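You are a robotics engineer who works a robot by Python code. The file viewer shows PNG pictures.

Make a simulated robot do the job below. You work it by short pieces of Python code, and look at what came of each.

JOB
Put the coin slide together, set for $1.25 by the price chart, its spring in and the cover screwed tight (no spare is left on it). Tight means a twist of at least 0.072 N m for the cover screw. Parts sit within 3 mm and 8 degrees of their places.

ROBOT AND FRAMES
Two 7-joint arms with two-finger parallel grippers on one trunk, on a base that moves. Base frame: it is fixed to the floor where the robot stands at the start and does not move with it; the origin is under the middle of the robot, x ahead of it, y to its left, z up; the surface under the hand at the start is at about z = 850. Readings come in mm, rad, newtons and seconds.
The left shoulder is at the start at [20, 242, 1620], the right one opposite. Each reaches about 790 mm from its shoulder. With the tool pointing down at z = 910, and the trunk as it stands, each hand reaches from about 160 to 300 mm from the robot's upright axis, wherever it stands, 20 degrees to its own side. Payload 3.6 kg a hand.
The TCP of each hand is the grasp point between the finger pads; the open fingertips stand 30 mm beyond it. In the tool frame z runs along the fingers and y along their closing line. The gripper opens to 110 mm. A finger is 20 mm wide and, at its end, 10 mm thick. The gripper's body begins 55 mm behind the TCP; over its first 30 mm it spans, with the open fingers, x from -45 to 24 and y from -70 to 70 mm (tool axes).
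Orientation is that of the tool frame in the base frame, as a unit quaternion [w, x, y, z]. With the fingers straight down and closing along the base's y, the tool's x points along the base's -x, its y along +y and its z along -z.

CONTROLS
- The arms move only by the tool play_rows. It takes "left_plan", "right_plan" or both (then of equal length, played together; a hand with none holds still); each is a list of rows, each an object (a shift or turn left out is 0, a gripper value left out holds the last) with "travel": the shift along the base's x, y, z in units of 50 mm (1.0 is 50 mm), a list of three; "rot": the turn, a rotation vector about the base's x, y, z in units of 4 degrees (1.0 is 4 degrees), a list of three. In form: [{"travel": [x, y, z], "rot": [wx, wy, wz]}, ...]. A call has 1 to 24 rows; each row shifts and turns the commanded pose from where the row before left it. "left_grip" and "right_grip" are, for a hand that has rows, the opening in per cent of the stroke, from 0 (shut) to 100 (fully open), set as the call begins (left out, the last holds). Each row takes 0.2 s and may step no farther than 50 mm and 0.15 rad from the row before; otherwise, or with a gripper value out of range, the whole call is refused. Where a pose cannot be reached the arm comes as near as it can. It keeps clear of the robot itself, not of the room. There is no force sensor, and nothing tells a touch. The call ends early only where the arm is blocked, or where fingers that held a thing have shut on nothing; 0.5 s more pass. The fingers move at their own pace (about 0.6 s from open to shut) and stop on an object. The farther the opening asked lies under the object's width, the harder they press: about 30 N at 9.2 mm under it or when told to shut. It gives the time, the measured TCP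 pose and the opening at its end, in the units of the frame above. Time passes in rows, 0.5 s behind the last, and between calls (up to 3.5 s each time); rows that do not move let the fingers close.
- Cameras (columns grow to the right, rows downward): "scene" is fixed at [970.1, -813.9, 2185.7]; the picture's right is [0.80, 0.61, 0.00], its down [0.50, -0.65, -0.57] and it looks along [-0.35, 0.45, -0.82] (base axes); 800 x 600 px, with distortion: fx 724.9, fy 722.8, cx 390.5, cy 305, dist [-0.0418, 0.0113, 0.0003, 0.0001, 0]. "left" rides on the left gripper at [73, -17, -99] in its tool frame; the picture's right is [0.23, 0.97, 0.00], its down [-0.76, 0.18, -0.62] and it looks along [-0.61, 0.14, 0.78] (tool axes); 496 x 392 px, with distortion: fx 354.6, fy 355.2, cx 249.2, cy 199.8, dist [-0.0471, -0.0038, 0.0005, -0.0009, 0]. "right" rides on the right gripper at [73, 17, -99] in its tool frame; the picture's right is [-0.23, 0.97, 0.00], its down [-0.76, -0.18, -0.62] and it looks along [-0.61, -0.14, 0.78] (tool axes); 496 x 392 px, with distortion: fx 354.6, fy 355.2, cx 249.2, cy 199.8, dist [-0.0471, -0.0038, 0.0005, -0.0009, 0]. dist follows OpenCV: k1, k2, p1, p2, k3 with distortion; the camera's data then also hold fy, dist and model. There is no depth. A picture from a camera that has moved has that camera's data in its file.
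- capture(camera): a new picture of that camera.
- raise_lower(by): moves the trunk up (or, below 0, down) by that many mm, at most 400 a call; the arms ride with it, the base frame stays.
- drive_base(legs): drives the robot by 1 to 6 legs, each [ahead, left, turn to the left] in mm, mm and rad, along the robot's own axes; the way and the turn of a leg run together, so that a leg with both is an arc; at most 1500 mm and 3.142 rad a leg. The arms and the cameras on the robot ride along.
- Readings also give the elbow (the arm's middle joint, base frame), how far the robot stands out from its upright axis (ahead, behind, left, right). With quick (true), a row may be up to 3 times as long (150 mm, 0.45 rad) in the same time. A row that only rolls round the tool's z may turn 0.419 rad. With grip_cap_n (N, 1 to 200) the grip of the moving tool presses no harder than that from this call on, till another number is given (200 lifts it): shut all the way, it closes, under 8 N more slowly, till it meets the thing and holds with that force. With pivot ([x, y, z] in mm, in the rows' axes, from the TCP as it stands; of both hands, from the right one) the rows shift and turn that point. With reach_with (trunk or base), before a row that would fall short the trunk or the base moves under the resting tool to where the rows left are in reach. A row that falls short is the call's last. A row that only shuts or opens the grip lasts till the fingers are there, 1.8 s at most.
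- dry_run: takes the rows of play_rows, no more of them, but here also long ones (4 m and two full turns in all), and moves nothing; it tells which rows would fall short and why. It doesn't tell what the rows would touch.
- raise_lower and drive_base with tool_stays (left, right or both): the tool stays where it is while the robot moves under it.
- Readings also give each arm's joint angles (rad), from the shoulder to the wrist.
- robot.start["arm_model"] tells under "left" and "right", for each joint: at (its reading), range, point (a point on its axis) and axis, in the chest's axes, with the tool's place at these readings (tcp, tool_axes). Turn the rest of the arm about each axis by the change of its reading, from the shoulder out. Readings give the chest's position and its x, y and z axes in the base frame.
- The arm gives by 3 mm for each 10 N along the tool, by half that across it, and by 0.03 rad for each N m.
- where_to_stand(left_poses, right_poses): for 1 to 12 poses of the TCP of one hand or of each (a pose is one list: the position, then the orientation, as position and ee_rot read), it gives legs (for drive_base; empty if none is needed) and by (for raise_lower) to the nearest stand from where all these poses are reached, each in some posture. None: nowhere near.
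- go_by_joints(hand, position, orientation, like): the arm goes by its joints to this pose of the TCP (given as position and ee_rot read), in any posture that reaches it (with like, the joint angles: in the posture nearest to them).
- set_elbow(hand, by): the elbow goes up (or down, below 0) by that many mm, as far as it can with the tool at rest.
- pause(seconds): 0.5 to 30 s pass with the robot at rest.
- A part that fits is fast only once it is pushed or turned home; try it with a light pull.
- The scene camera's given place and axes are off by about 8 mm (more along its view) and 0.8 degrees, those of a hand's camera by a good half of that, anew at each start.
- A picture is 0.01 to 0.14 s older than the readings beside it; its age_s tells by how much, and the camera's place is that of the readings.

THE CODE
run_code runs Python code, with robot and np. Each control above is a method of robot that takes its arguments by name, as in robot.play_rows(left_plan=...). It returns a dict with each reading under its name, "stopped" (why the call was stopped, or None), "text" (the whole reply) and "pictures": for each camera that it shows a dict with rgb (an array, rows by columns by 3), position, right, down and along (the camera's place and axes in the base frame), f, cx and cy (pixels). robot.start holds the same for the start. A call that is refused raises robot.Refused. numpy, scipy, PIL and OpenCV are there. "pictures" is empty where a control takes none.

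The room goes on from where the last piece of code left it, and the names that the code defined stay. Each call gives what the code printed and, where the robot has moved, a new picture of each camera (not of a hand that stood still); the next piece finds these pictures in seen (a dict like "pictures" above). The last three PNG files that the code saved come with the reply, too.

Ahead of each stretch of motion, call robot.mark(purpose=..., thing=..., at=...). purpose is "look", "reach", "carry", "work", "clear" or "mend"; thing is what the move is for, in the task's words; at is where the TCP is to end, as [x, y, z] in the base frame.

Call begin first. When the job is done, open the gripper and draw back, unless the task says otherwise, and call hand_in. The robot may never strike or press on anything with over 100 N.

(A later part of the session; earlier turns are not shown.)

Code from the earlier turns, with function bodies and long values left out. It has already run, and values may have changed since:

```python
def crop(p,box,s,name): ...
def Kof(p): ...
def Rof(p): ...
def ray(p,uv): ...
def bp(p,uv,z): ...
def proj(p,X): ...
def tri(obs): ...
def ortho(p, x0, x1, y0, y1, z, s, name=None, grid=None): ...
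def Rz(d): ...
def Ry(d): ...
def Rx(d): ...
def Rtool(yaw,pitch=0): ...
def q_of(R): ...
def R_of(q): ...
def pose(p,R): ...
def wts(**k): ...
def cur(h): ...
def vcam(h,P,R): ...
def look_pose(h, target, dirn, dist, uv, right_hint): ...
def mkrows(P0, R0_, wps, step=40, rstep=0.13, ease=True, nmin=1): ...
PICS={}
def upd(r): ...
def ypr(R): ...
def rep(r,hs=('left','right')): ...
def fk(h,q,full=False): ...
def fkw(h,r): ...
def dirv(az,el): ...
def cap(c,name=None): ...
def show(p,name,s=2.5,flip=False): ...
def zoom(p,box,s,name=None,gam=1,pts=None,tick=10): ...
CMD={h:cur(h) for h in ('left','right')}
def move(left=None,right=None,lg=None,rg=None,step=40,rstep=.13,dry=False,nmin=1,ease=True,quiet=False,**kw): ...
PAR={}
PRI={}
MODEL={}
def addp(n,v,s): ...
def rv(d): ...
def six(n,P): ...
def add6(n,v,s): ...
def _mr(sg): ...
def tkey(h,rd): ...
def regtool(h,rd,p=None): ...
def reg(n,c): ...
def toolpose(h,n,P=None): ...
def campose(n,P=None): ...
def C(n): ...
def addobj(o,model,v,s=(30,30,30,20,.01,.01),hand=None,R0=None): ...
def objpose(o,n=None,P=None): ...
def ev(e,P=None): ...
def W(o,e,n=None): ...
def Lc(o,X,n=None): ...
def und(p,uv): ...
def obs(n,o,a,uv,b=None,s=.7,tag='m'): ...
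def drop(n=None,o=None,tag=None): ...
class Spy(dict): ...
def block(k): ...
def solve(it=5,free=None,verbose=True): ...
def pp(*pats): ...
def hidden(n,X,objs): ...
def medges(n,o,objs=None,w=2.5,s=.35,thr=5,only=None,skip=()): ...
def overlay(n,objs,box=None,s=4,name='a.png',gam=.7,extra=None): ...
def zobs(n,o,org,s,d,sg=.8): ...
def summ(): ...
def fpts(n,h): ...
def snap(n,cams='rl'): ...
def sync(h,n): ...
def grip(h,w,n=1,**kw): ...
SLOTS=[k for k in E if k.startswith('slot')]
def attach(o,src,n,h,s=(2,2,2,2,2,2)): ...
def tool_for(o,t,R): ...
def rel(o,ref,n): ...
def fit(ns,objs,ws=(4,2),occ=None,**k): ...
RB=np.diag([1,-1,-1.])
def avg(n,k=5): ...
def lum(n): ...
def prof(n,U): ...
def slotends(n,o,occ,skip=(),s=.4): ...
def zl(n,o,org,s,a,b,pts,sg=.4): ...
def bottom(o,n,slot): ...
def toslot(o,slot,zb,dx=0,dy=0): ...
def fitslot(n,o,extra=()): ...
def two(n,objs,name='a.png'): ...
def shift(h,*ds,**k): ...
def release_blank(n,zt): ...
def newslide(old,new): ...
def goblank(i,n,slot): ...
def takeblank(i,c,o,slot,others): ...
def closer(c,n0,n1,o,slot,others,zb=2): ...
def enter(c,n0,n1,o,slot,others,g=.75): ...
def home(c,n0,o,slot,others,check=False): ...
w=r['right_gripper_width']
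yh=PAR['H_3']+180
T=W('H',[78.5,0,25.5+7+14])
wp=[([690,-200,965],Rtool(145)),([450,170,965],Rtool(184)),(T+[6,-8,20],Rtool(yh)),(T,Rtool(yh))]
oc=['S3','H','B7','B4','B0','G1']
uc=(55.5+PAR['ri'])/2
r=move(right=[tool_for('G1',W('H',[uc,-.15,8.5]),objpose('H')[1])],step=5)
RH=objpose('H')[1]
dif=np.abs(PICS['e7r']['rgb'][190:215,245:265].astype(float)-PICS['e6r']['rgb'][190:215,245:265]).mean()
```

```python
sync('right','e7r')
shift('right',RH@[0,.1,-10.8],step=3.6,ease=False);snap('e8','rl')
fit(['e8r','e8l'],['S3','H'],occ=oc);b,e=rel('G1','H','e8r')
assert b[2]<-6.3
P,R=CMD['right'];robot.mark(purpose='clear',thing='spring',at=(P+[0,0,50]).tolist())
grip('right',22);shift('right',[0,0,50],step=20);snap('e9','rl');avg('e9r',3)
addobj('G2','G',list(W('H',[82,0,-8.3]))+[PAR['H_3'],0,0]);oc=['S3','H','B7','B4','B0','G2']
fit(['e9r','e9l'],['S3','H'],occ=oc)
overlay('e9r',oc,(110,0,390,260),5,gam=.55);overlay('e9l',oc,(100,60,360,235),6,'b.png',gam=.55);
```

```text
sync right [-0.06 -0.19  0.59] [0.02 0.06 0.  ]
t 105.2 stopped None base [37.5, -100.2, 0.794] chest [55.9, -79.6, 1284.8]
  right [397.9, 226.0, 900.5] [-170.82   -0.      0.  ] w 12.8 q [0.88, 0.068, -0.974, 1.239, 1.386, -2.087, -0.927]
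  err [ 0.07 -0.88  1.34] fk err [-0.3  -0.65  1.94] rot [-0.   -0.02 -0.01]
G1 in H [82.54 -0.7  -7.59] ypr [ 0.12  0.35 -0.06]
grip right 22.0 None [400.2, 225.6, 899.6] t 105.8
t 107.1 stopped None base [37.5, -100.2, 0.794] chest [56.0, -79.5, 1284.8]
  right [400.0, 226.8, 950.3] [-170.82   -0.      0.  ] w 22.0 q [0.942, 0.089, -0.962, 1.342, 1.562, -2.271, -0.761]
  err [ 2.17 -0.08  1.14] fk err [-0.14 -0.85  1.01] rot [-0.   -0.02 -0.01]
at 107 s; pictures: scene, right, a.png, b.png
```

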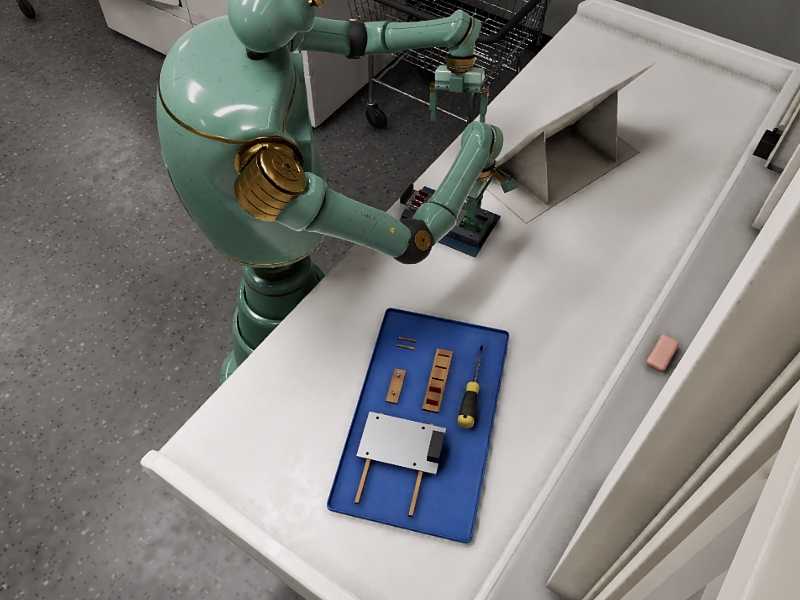

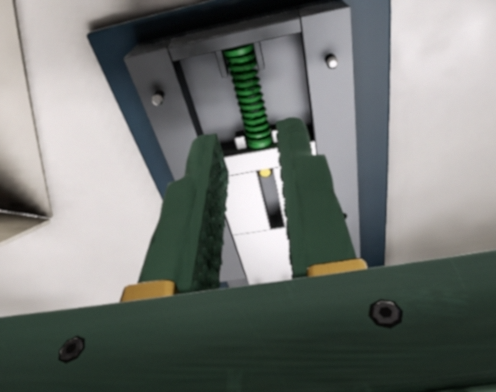

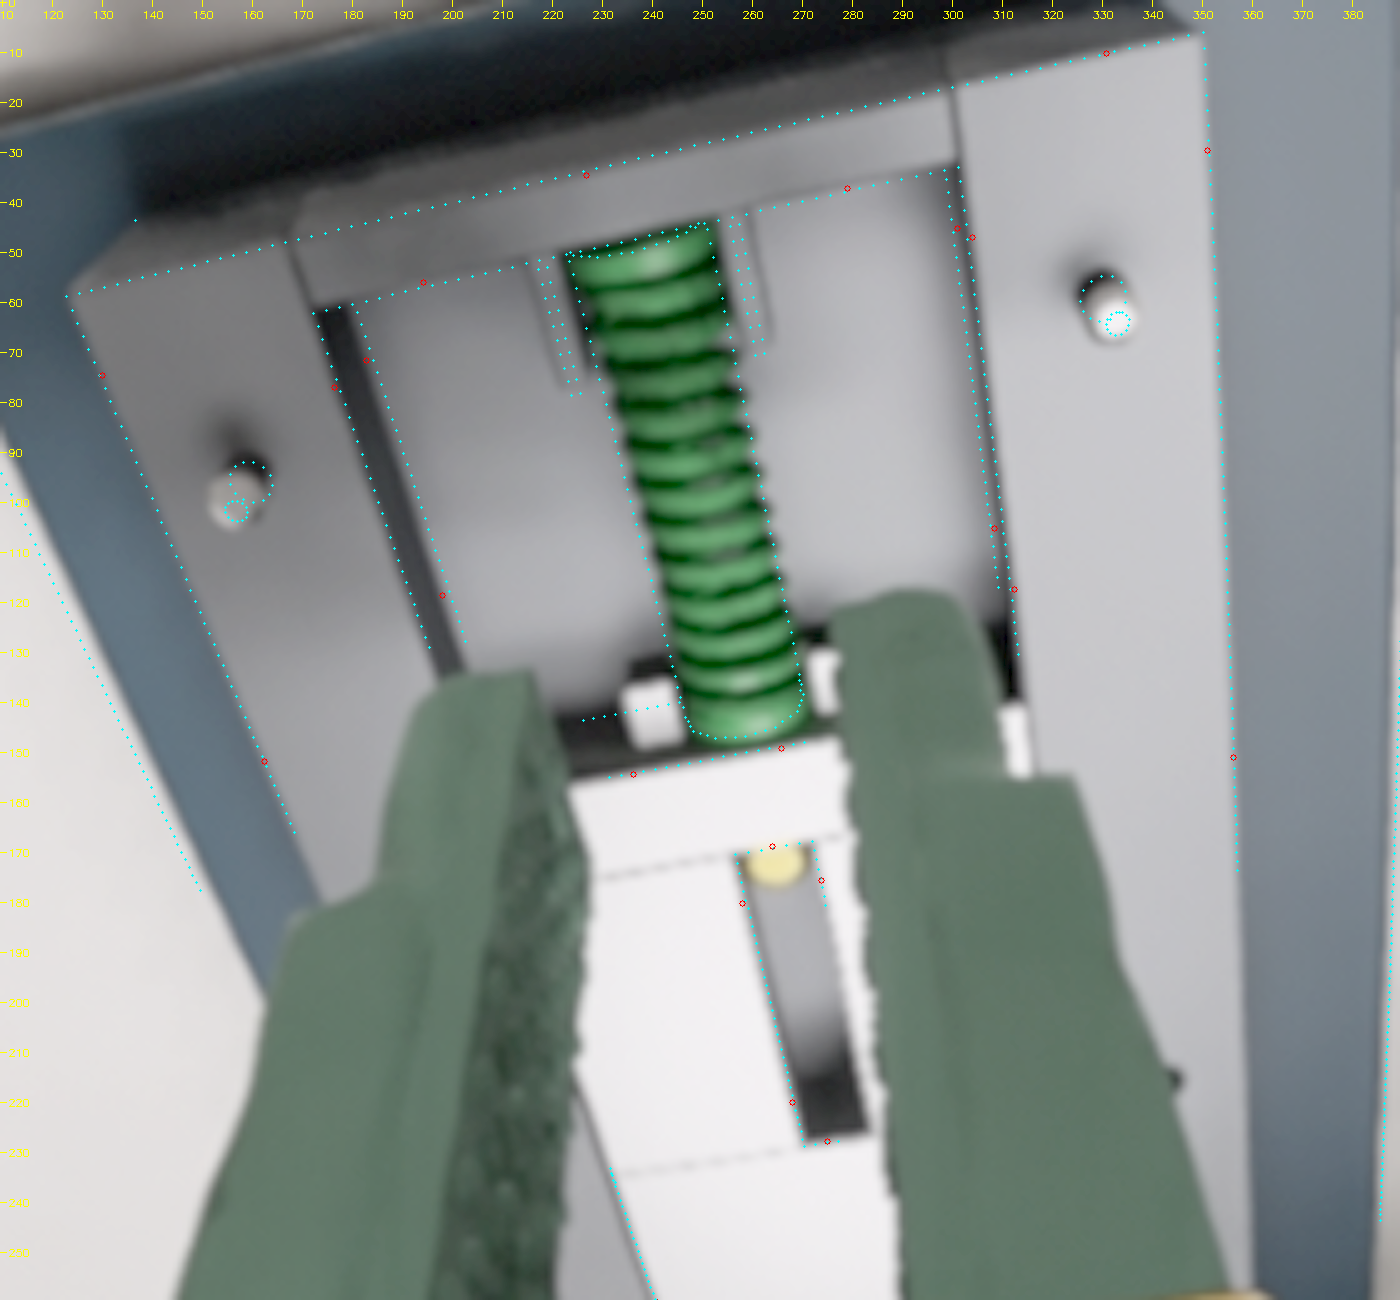

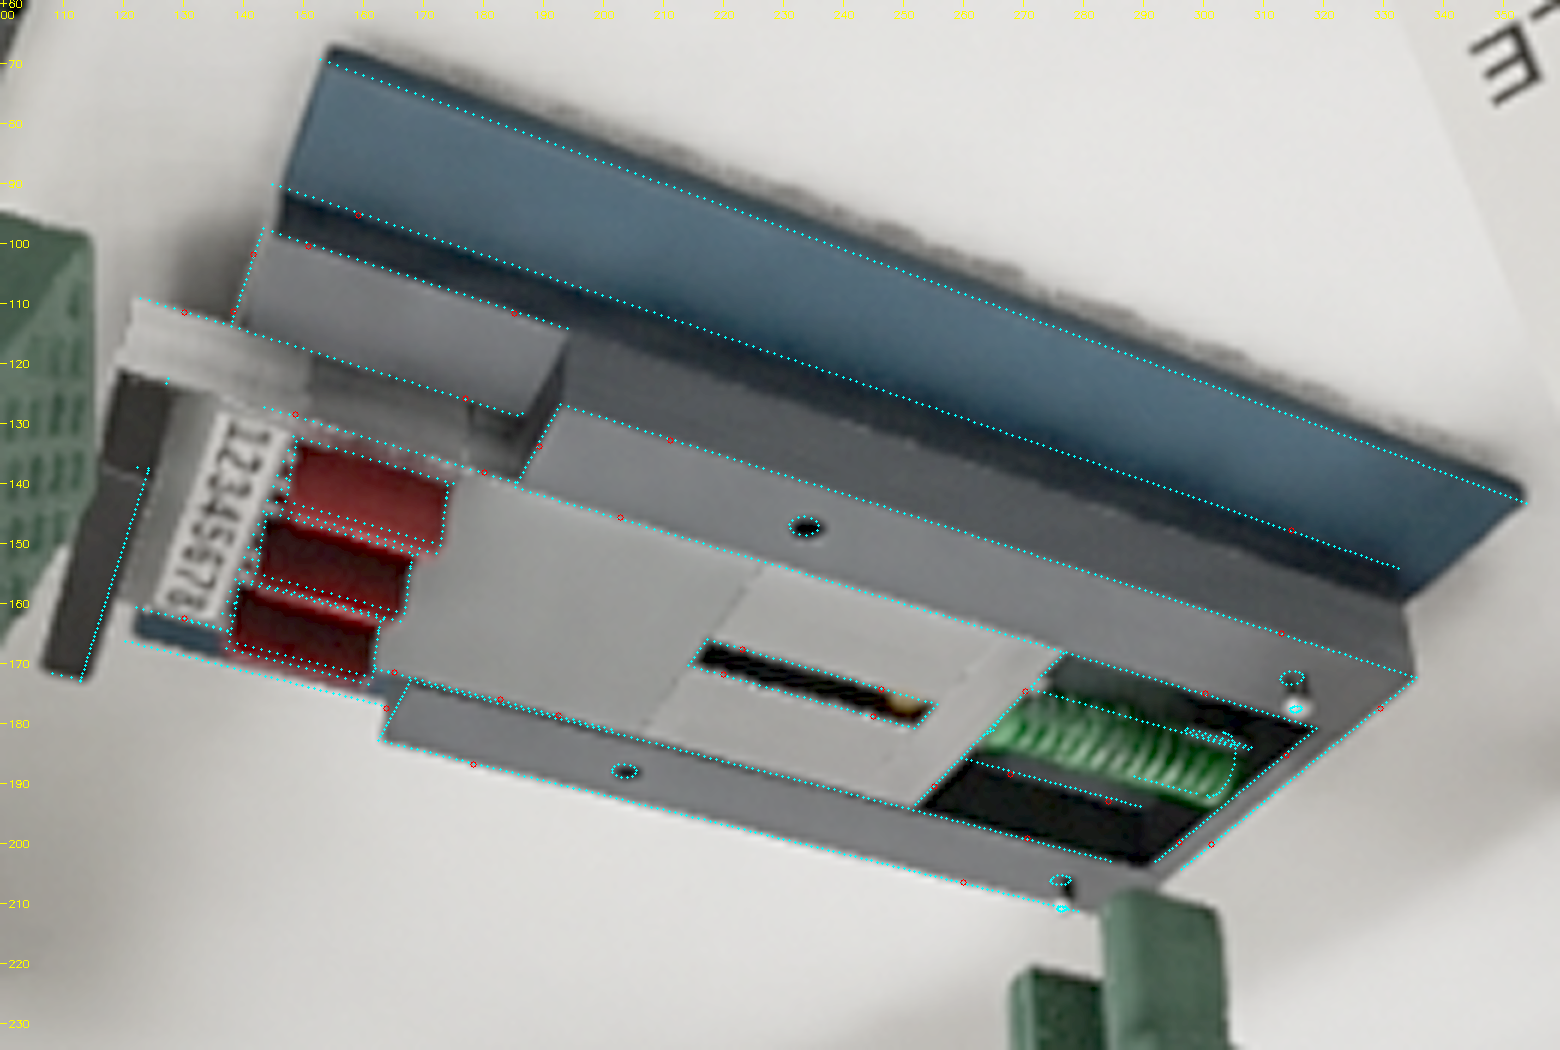

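```python
for s in 'LR':MODEL['H']['edges']['m'+s]=MODEL['H']['draw'].pop('m'+s)
def fit(ns,objs,ws=(4,2),occ=None,**k):
    for w in ws:
        for n in ns:
            isr=PICS[n]['cam']=='right'
            for o in objs:
                sk=(SLOTS if (w>3 or not isr) else [])+(['bL'] if isr else ['mL','mR'])
                medges(n,o,occ or objs,w=w,skip=sk)
        solve(3,verbose=False,**k)
for n,oo in (('a5r',['S2']),('a6r',['S2']),('a7r',['S2']),('a9r',['S3']),('c9r',['S3']),('d9r',['S3']),('e5r',['S3']),('e9r',['S3'])):medges(n,'H',['H']+oo,w=3)
solve(3,verbose=False);pp('mw','H_[0-3]')
G=W('C0',[-32.5,0,33.5]);yc=PAR['C0_3']-180;print(G,yc)
robot.mark(purpose='reach',thing='cover',at=G.tolist())
r=move(right=[([480,90,970],Rtool(145)),([640,-260,970],Rtool(42)),(G+[0,0,42],Rtool(yc))],rg=72,step=45,rstep=.145);snap('f1','r')
fit(['f1r'],['C0','K']);print(Lc('C0',toolpose('right','f1r')[0]));overlay('f1r',['C0','K'],(0,0,496,300),3);
```

```text
mw=74.17(0.08)
H_0=320.53(0.16) H_1=214.94(0.12) H_2=881.81(0.24) H_3=8.94(0.04)
[ 671.83 -302.19  901.41] 23.99904287132364
t 111.8 stopped None base [37.5, -100.2, 0.794] chest [56.1, -79.8, 1284.8]
  right [673.2, -303.4, 944.4] [23.9  -0.25 -0.06] w 72.1 q [0.169, 1.682, -0.726, 1.595, 1.993, -1.108, 0.616]
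  err [ 1.37 -1.21  0.99] fk err [ 0.45 -0.93  0.81] rot [-0.16  0.2  -0.1 ]
[-33.83   1.42  76.03]
at 112 s; pictures: scene, right, a.png
```

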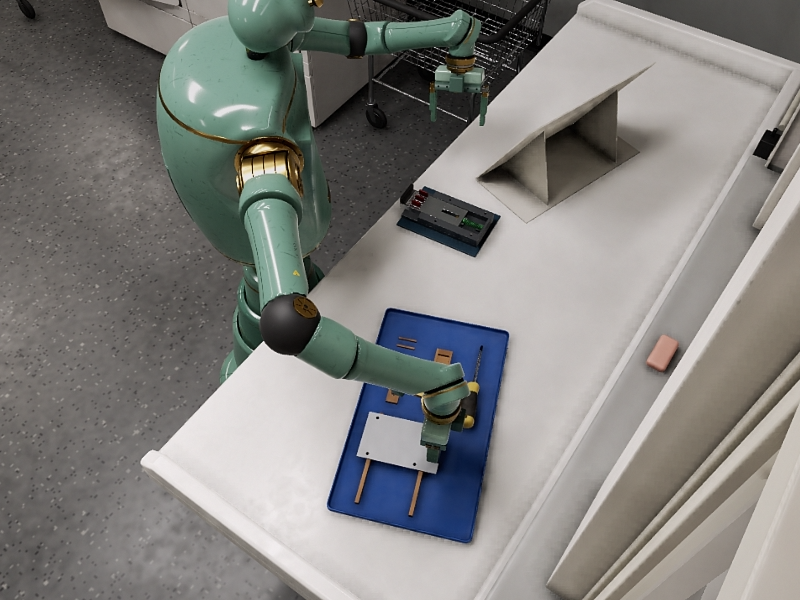

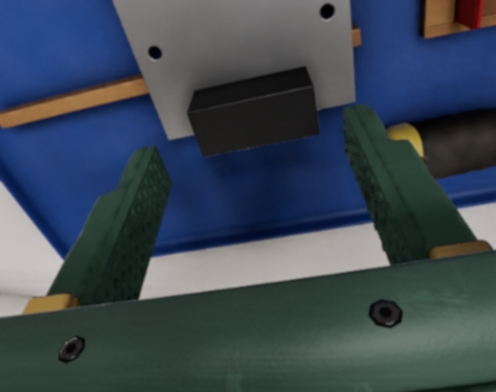

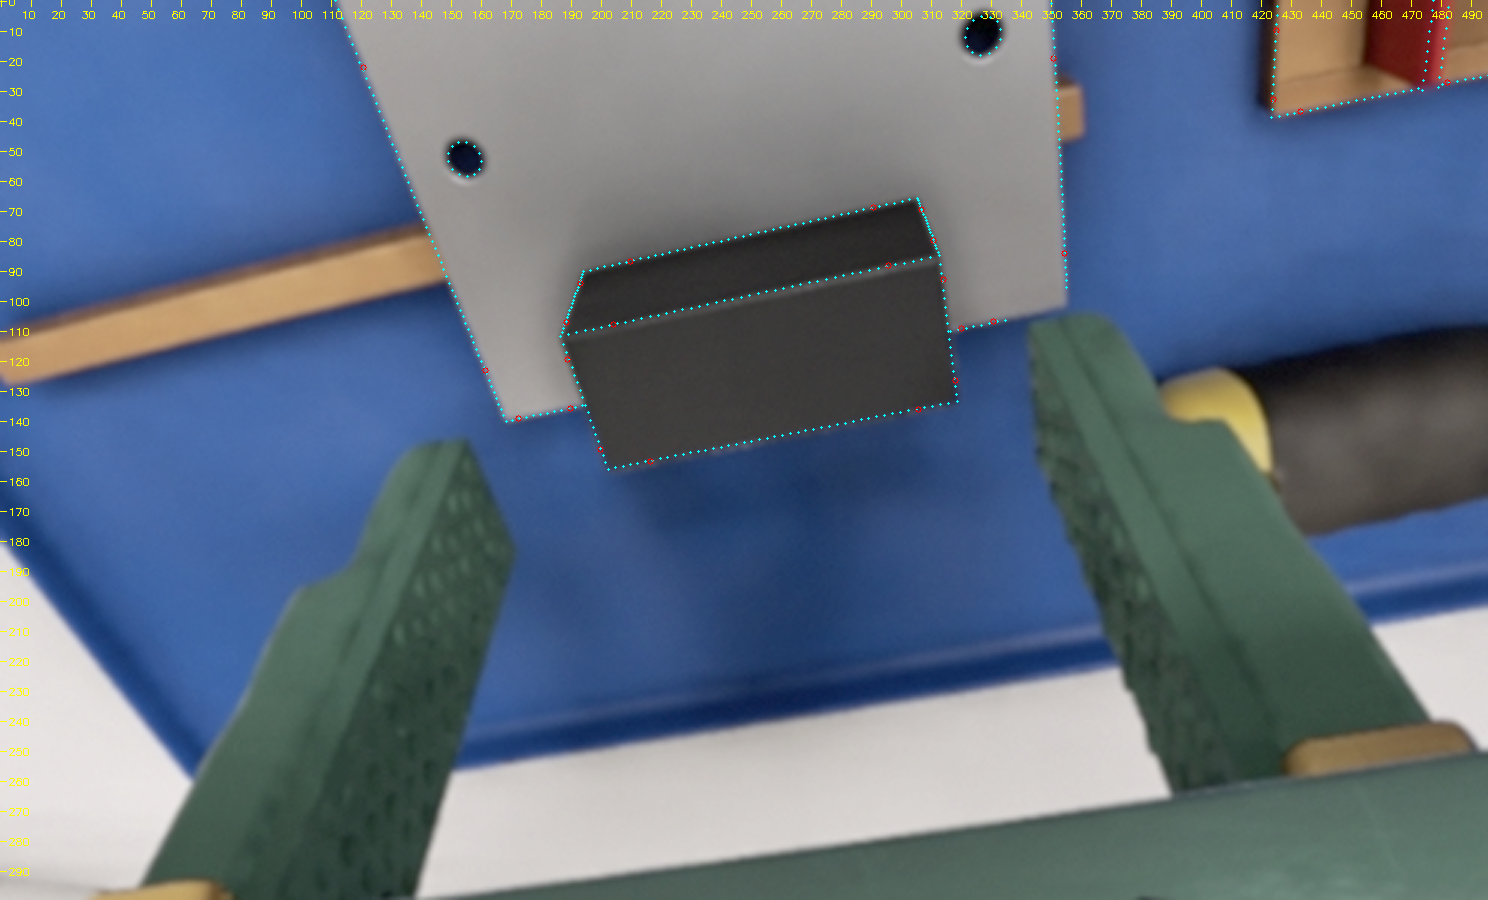

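```python
sync('right','f1r');G=W('C0',[-32.5,0,33.5])
r=move(right=[(G+[.3,-.2,0],Rtool(yc))],step=20);snap('f2','r');fit(['f2r'],['C0','K']);print(Lc('C0',toolpose('right','f2r')[0]))
grip('right',0);snap('f3','r')
robot.mark(purpose='carry',thing='cover',at=W('H',[-32.5,0,37.5]).tolist())
r=shift('right',[0,0,55],step=25);snap('f4','r')
attach('C1','C0','f2r','right',(.4,.4,.4,.4,1,.4))
fit(['f4r'],['C1','K']);pp('C1_.');print([PRI['C1_%d'%i][0] for i in range(3)])
overlay('f4r',['C1','K'],(0,0,496,300),3);
```

```text
sync right [ 1.61 -0.85  0.44] [-0.13  0.25 -0.13]
t 113.0 stopped None base [37.5, -100.2, 0.794] chest [56.0, -79.8, 1284.8]
  right [670.8, -302.4, 901.8] [24.01 -0.25 -0.06] w 72.1 q [0.155, 1.567, -0.728, 1.524, 1.897, -1.087, 0.614]
  err [-1.33 -0.03  0.48] fk err [-1.83 -0.42  0.74] rot [-0.16  0.2   0.01]
[-31.8    0.58  34.21]
grip right 55.5 None [671.3, -302.3, 902.3] t 114.0
t 115.2 stopped None base [37.5, -100.2, 0.794] chest [56.2, -79.9, 1284.8]
  right [673.0, -302.0, 957.3] [24.01 -0.02 -0.11] w 55.5 q [0.169, 1.726, -0.73, 1.63, 2.012, -1.096, 0.62]
  err [0.87 0.37 0.98] fk err [-1.48 -0.41  0.71] rot [-0.11 -0.02  0.01]
C1_0=31.73(0.21) C1_1=0.17(0.13) C1_2=34.96(0.25) C1_3=-0.14(0.16) C1_4=0.29(0.26) C1_5=-0.05(0.28)
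[31.425895040664127, 0.6409981700608403, 34.56090661237902]
at 115 s; pictures: scene, right, a.png
```

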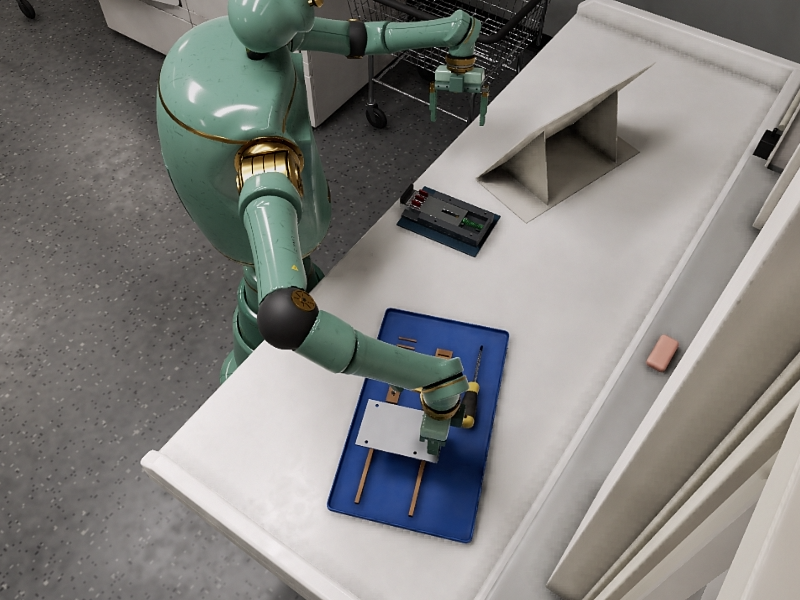

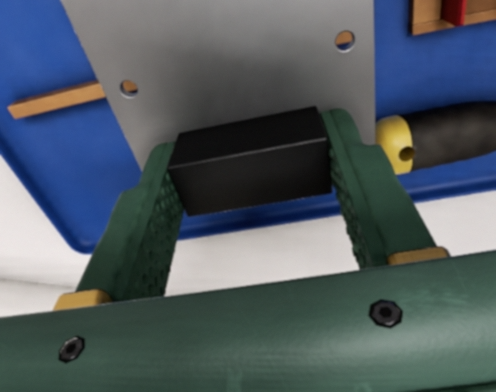

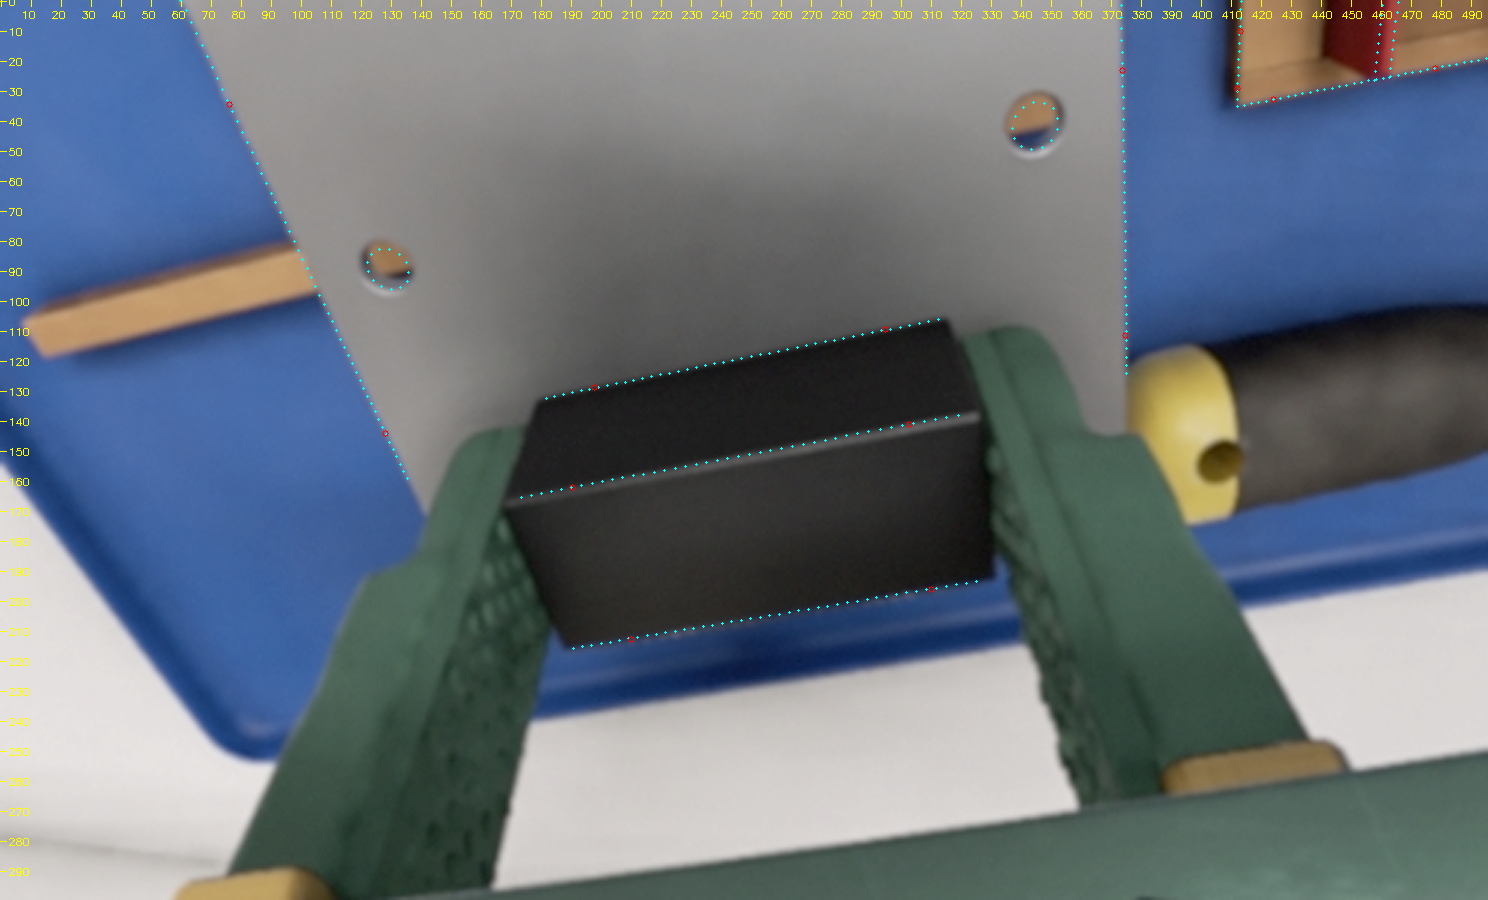

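```python
zobs('f4r','C1',(0,0),3,{'0,hv,0':(387,268),'0,-hv,0':(1035,124)},.5)
zobs('f1r','C0',(0,0),3,{'0,hv,0':(465,160),'0,-hv,0':(982,35)},.5)
solve(3,verbose=False)
Pt,Rt=tool_for('C1',W('H',[0,0,19]),objpose('H')[1]);print(Pt,ypr(Rt))
wp=[([590,-150,985],Rtool(70)),([430,85,990],Rtool(145)),(Pt+[14,-10,26],Rtool(186)),(Pt,Rt)]
r=move(right=wp,step=45,rstep=.145);snap('f5','rl');avg('f5r',3);avg('f5l',4)
oc=['S3','H','B7','B4','B0','C1'];MODEL['C']['circ']=[(c,'3.1') for c,_ in MODEL['C']['circ']]
MODEL['C']['draw']={'bL':('cf,cw,-ct','cr,cw,-ct'),'bf':('cf,cw,-ct','cf,-cw,-ct')};PAR['ct']=4;PRI['ct']=(4,1)
fit(['f5r','f5l'],['S3','H','C1'],occ=oc);rel('C1','H','f5r');pp('C1_.')
overlay('f5r',oc,(0,0,496,300),3);overlay('f5l',oc,(130,80,360,245),7,'b.png',gam=.6);
```

```text
[288.36 209.77 935.27] [-170.92   -1.08   -0.22]
t 120.1 stopped None base [37.5, -100.2, 0.794] chest [56.5, -79.1, 1284.8]
  right [288.8, 210.4, 934.7] [-170.83   -1.05   -0.15] w 55.5 q [0.859, 0.017, -1.138, 1.536, 1.573, -2.325, -0.436]
  err [ 0.44  0.63 -0.57] fk err [-1.33  0.51  0.16] rot [-0.08  0.02  0.09]
C1 in H [-0.1   1.11 19.77] ypr [ 0.06 -0.06  0.16]
C1_0=31.95(0.14) C1_1=0.21(0.11) C1_2=34.76(0.23) C1_3=-0.25(0.11) C1_4=0.18(0.16) C1_5=0.12(0.20)
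at 120 s; pictures: scene, right, a.png, b.png
```

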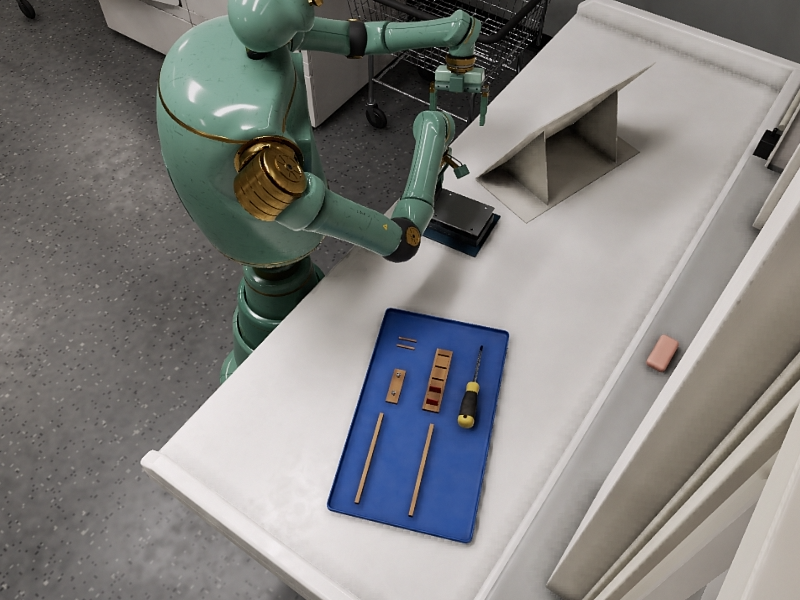

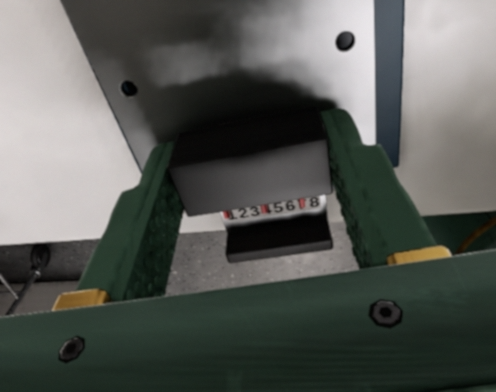

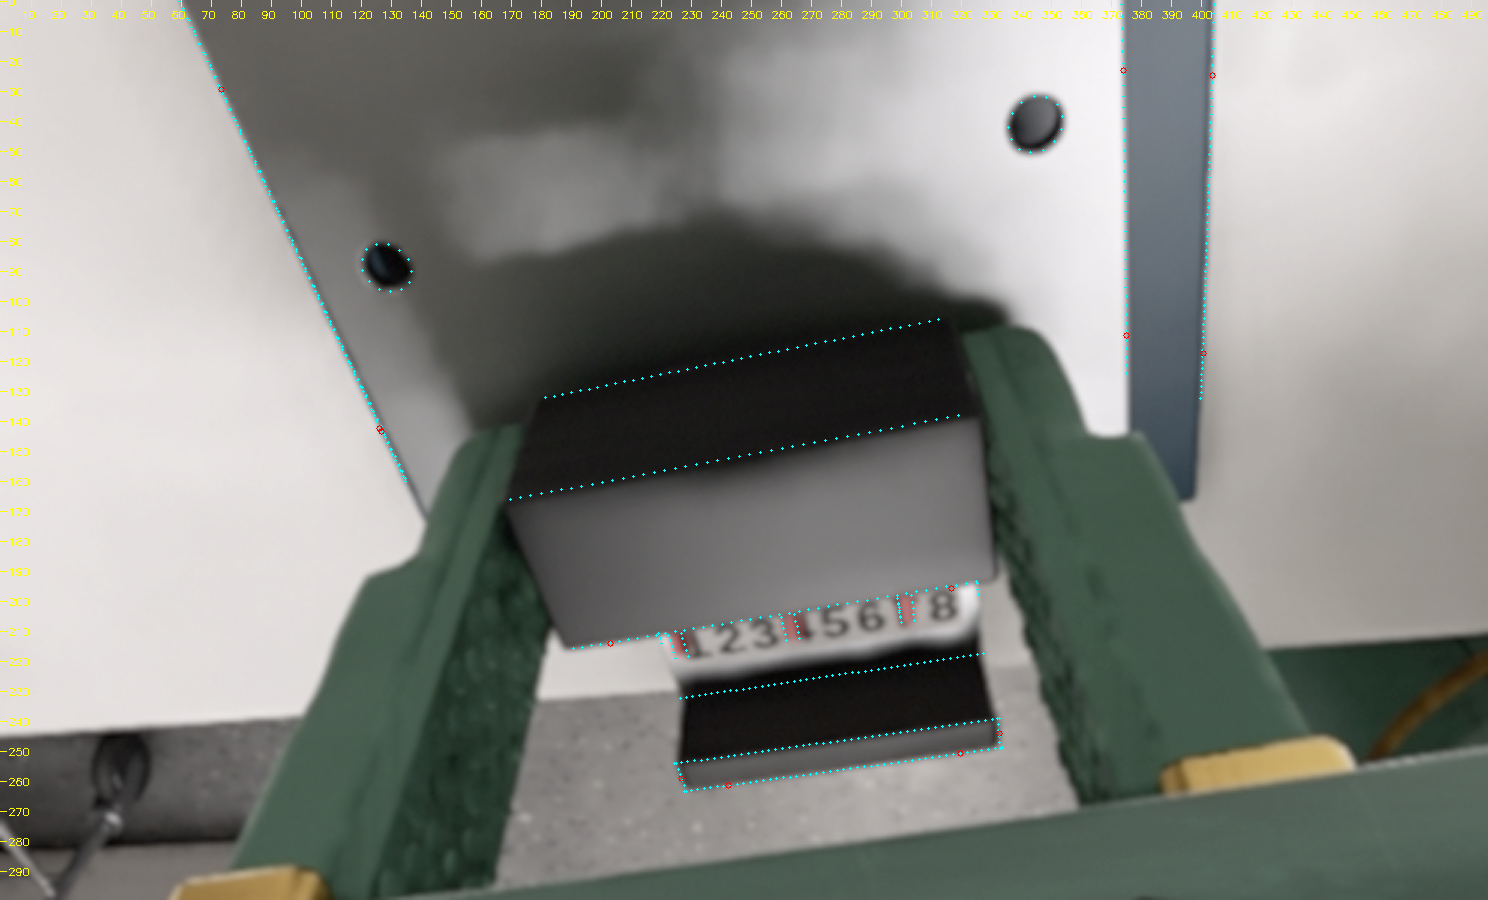

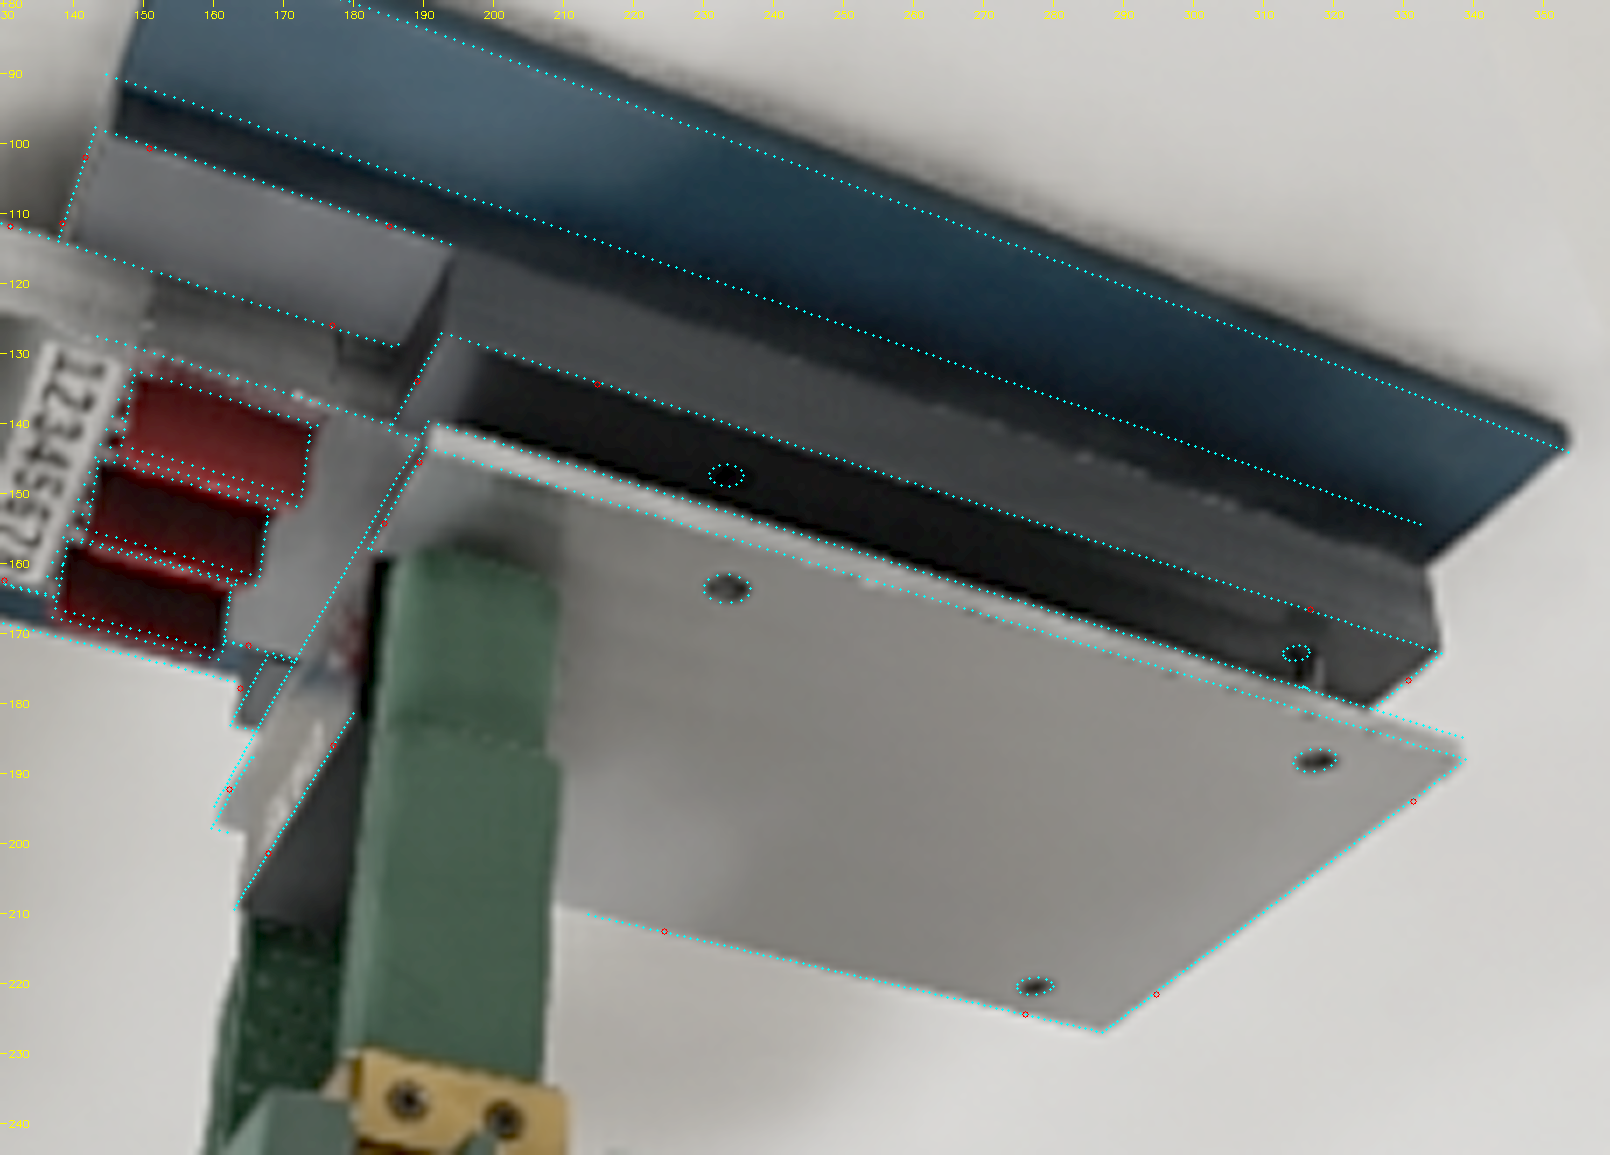

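```python
MODEL['C']['edges']['bL']=MODEL['C']['draw'].pop('bL')
def blob(n,uv,r=4):
    L=lum(n);u,v=uv
    for _ in range(3):
        x0,y0=int(round(u)),int(round(v));P=L[y0-r:y0+r+1,x0-r-1:x0+r+2];bg=np.median(np.r_[P[0],P[-1],P[:,0],P[:,-1]]);w=np.clip(bg-P-.15*(bg-P.min()),0,None)
        yy,xx=np.mgrid[y0-r:y0+r+1,x0-r-1:x0+r+2];u,v=(w*xx).sum()/w.sum(),(w*yy).sum()/w.sum()
    return np.array([u,v])
def fitcover(n,o='C1'):
    fit([n+'r',n+'l'],['S3','H',o],occ=oc);medges(n+'r','H',oc,w=2,skip=['mL']);drop(n+'l',o,'h')
    for e in('0,hv,0','pu,hv,0','pu,-hv,0'):
        u=proj(C(n+'l'),W(o,e,n+'l'));b=blob(n+'l',u,3);print(e,b-u)
        if np.linalg.norm(b-u)<1:obs(n+'l',o,e,b,s=.4,tag='h')
    solve(3,verbose=False);t,e=rel(o,'H',n+'r');d=Lc('H',W(o,'pu,0,-ct',n+'r'))-[PAR['pu'],0,0];print('rear holes vs dowels',d);return t,e,d
t,e,d=fitcover('f5')
sync('right','f5r');RH=objpose('H')[1]
shift('right',RH@[-.8*d[0],-.8*d[1],-3],RH@[-.8*d[0],-.8*d[1],9-d[2]],step=3,ease=False);snap('f6','rl');avg('f6l',4)
t,e,d=fitcover('f6')
overlay('f6r',oc,(0,0,496,300),3);overlay('f6l',oc,(130,80,360,245),7,'b.png',gam=.6);
```

```text
0,hv,0 [ 0.25 -0.13]
pu,hv,0 [0.42 0.08]
pu,-hv,0 [0.16 0.1 ]
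C1 in H [-0.06  1.09 19.73] ypr [ 0.03 -0.11  0.15]
rear holes vs dowels [-0.06  1.15 16.19]
sync right [-0.26  1.03  0.53] [-0.05  0.07  0.16]
t 120.8 stopped None base [37.5, -100.2, 0.794] chest [56.4, -78.9, 1284.8]
  right [289.1, 208.9, 927.4] [-170.94   -0.93   -0.16] w 55.5 q [0.845, 0.019, -1.138, 1.525, 1.545, -2.302, -0.459]
  err [ 0.8  -1.02 -1.21] fk err [-0.63 -0.6  -0.84] rot [-0.04  0.07 -0.18]
0,hv,0 [0.32 0.24]
pu,hv,0 [0.33 0.09]
pu,-hv,0 [ 0.41 -0.09]
C1 in H [ 0.07 -0.59 12.31] ypr [-0.05 -0.22 -0.  ]
rear holes vs dowels [ 0.08 -0.66  8.92]
at 121 s; pictures: scene, right, a.png, b.png
```

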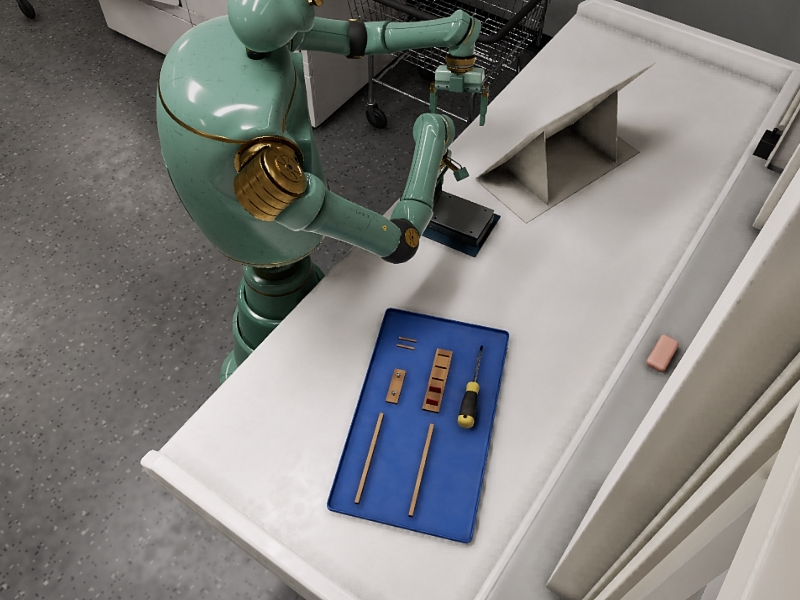

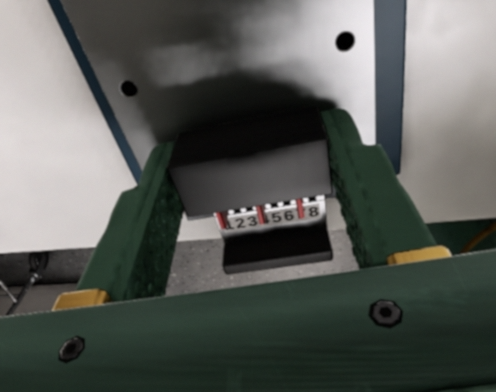

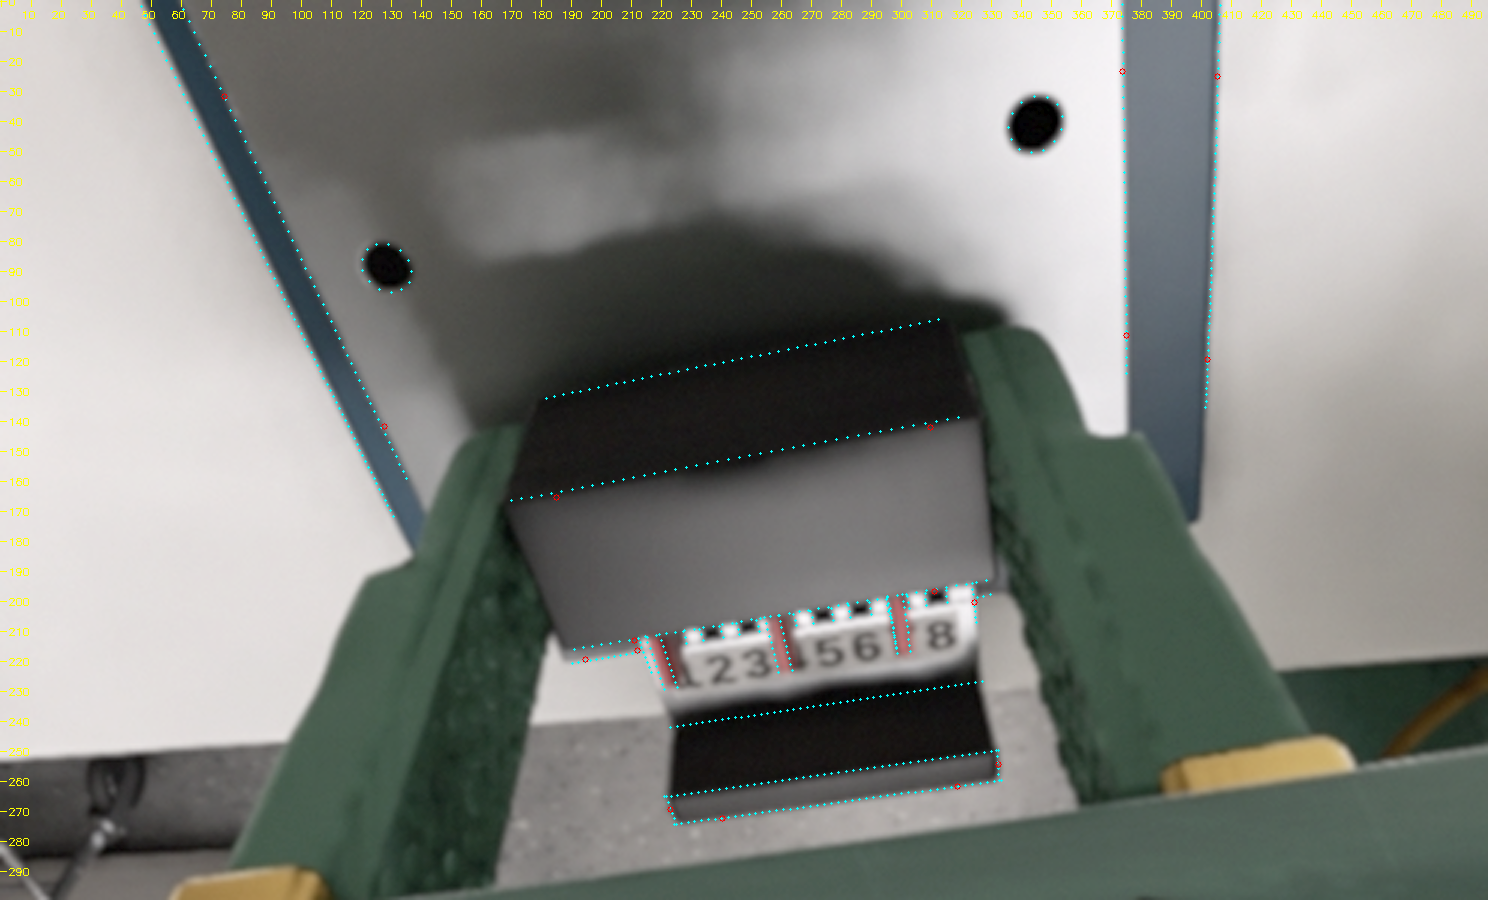

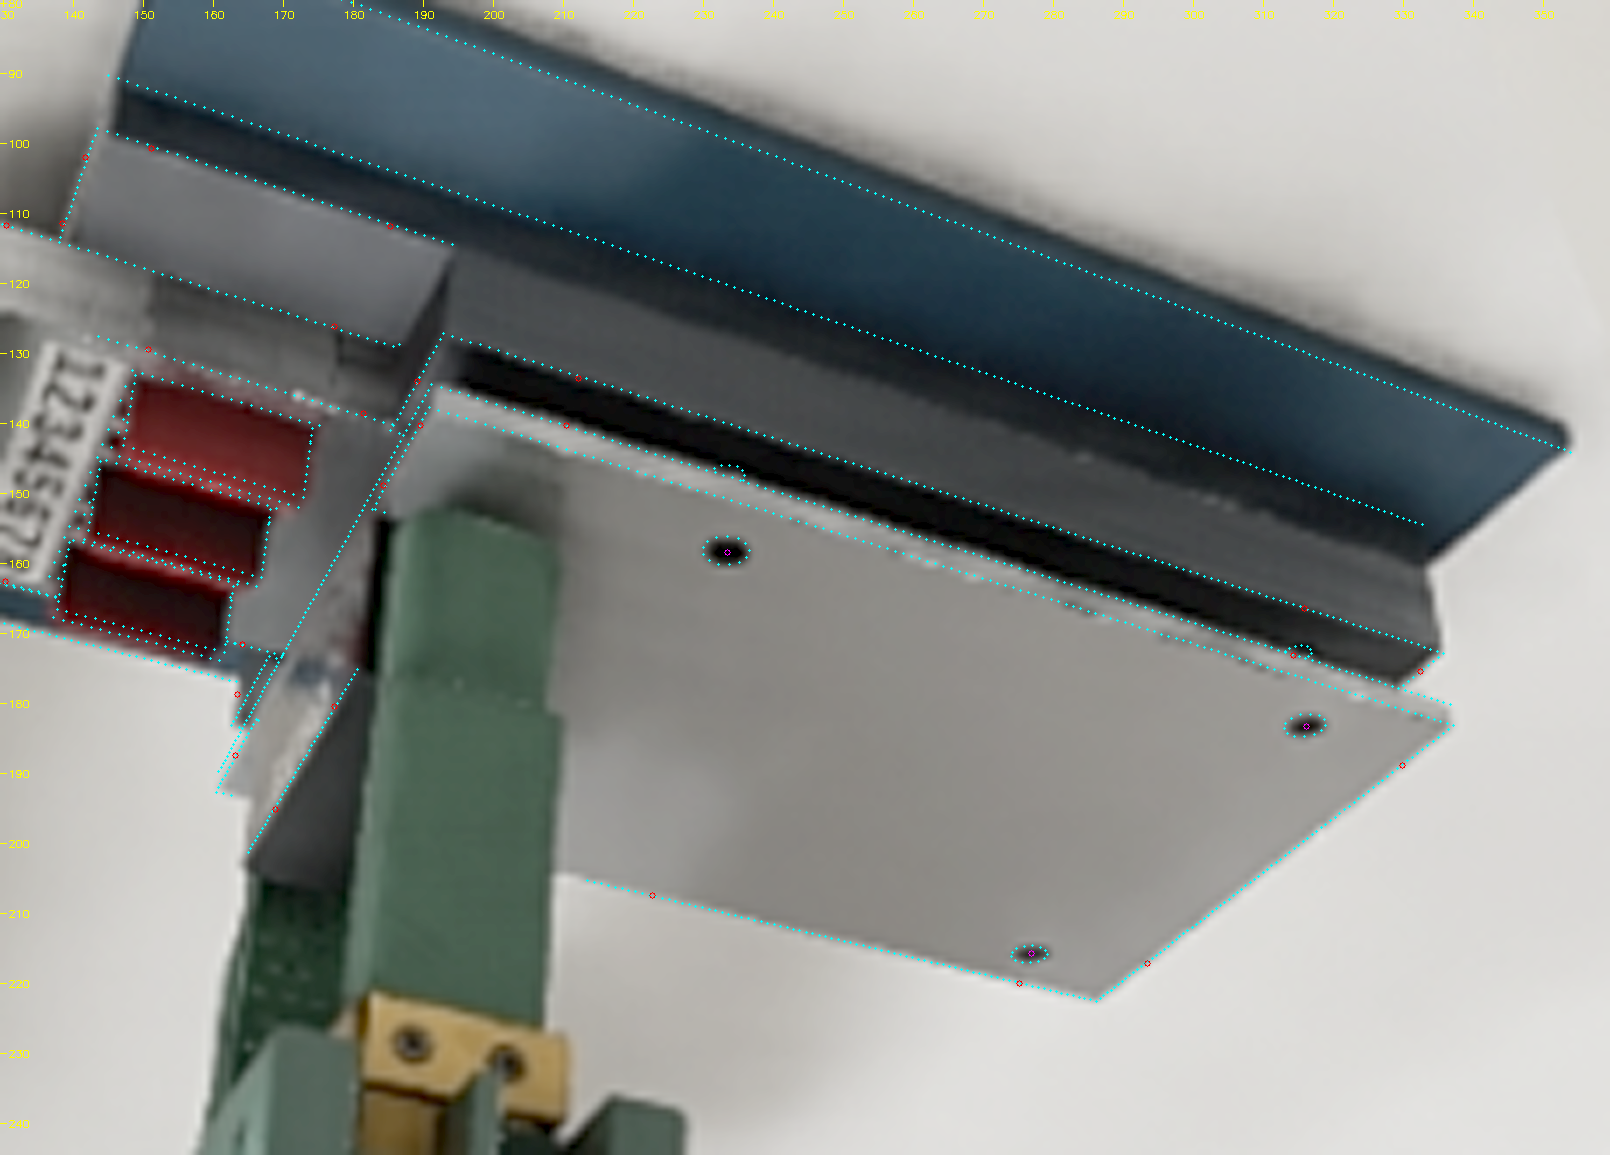

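```python
sync('right','f6r')
shift('right',RH@[.15,.38,-.7],RH@[.15,.38,-5],step=1.5,ease=False);snap('f7','rl');avg('f7l',4)
attach('C2','C1','f7r','right',(.2,.1,.2,.1,1.5,.1));oc[-1]='C2'
t,e,d=fitcover('f7','C2');pp('C2_.')
overlay('f7r',oc,(0,0,496,300),3);overlay('f7l',oc,(130,80,360,245),7,'b.png',gam=.6);
```

```text
sync right [ 0.21 -0.62 -0.31] [-0.08  0.08 -0.13]
t 121.8 stopped None base [37.5, -100.1, 0.794] chest [56.6, -78.8, 1284.8]
  right [288.4, 209.9, 925.4] [-170.94   -1.06   -0.26] w 55.5 q [0.838, 0.017, -1.14, 1.518, 1.522, -2.285, -0.475]
  err [-0.21  0.2   2.1 ] fk err [-1.28  0.28  0.49] rot [ 0.16 -0.12 -0.06]
0,hv,0 [ 0.28 -0.01]
pu,hv,0 [0.15 0.47]
pu,-hv,0 [0.04 0.26]
C2 in H [-0.24 -0.08  7.72] ypr [-0.02 -0.6   0.09]
rear holes vs dowels [-0.2 -0.1  4.8]
C2_0=31.70(0.13) C2_1=0.23(0.07) C2_2=34.70(0.16) C2_3=0.02(0.08) C2_4=-0.30(0.17) C2_5=-0.00(0.09)
at 122 s; pictures: scene, right, a.png, b.png
```

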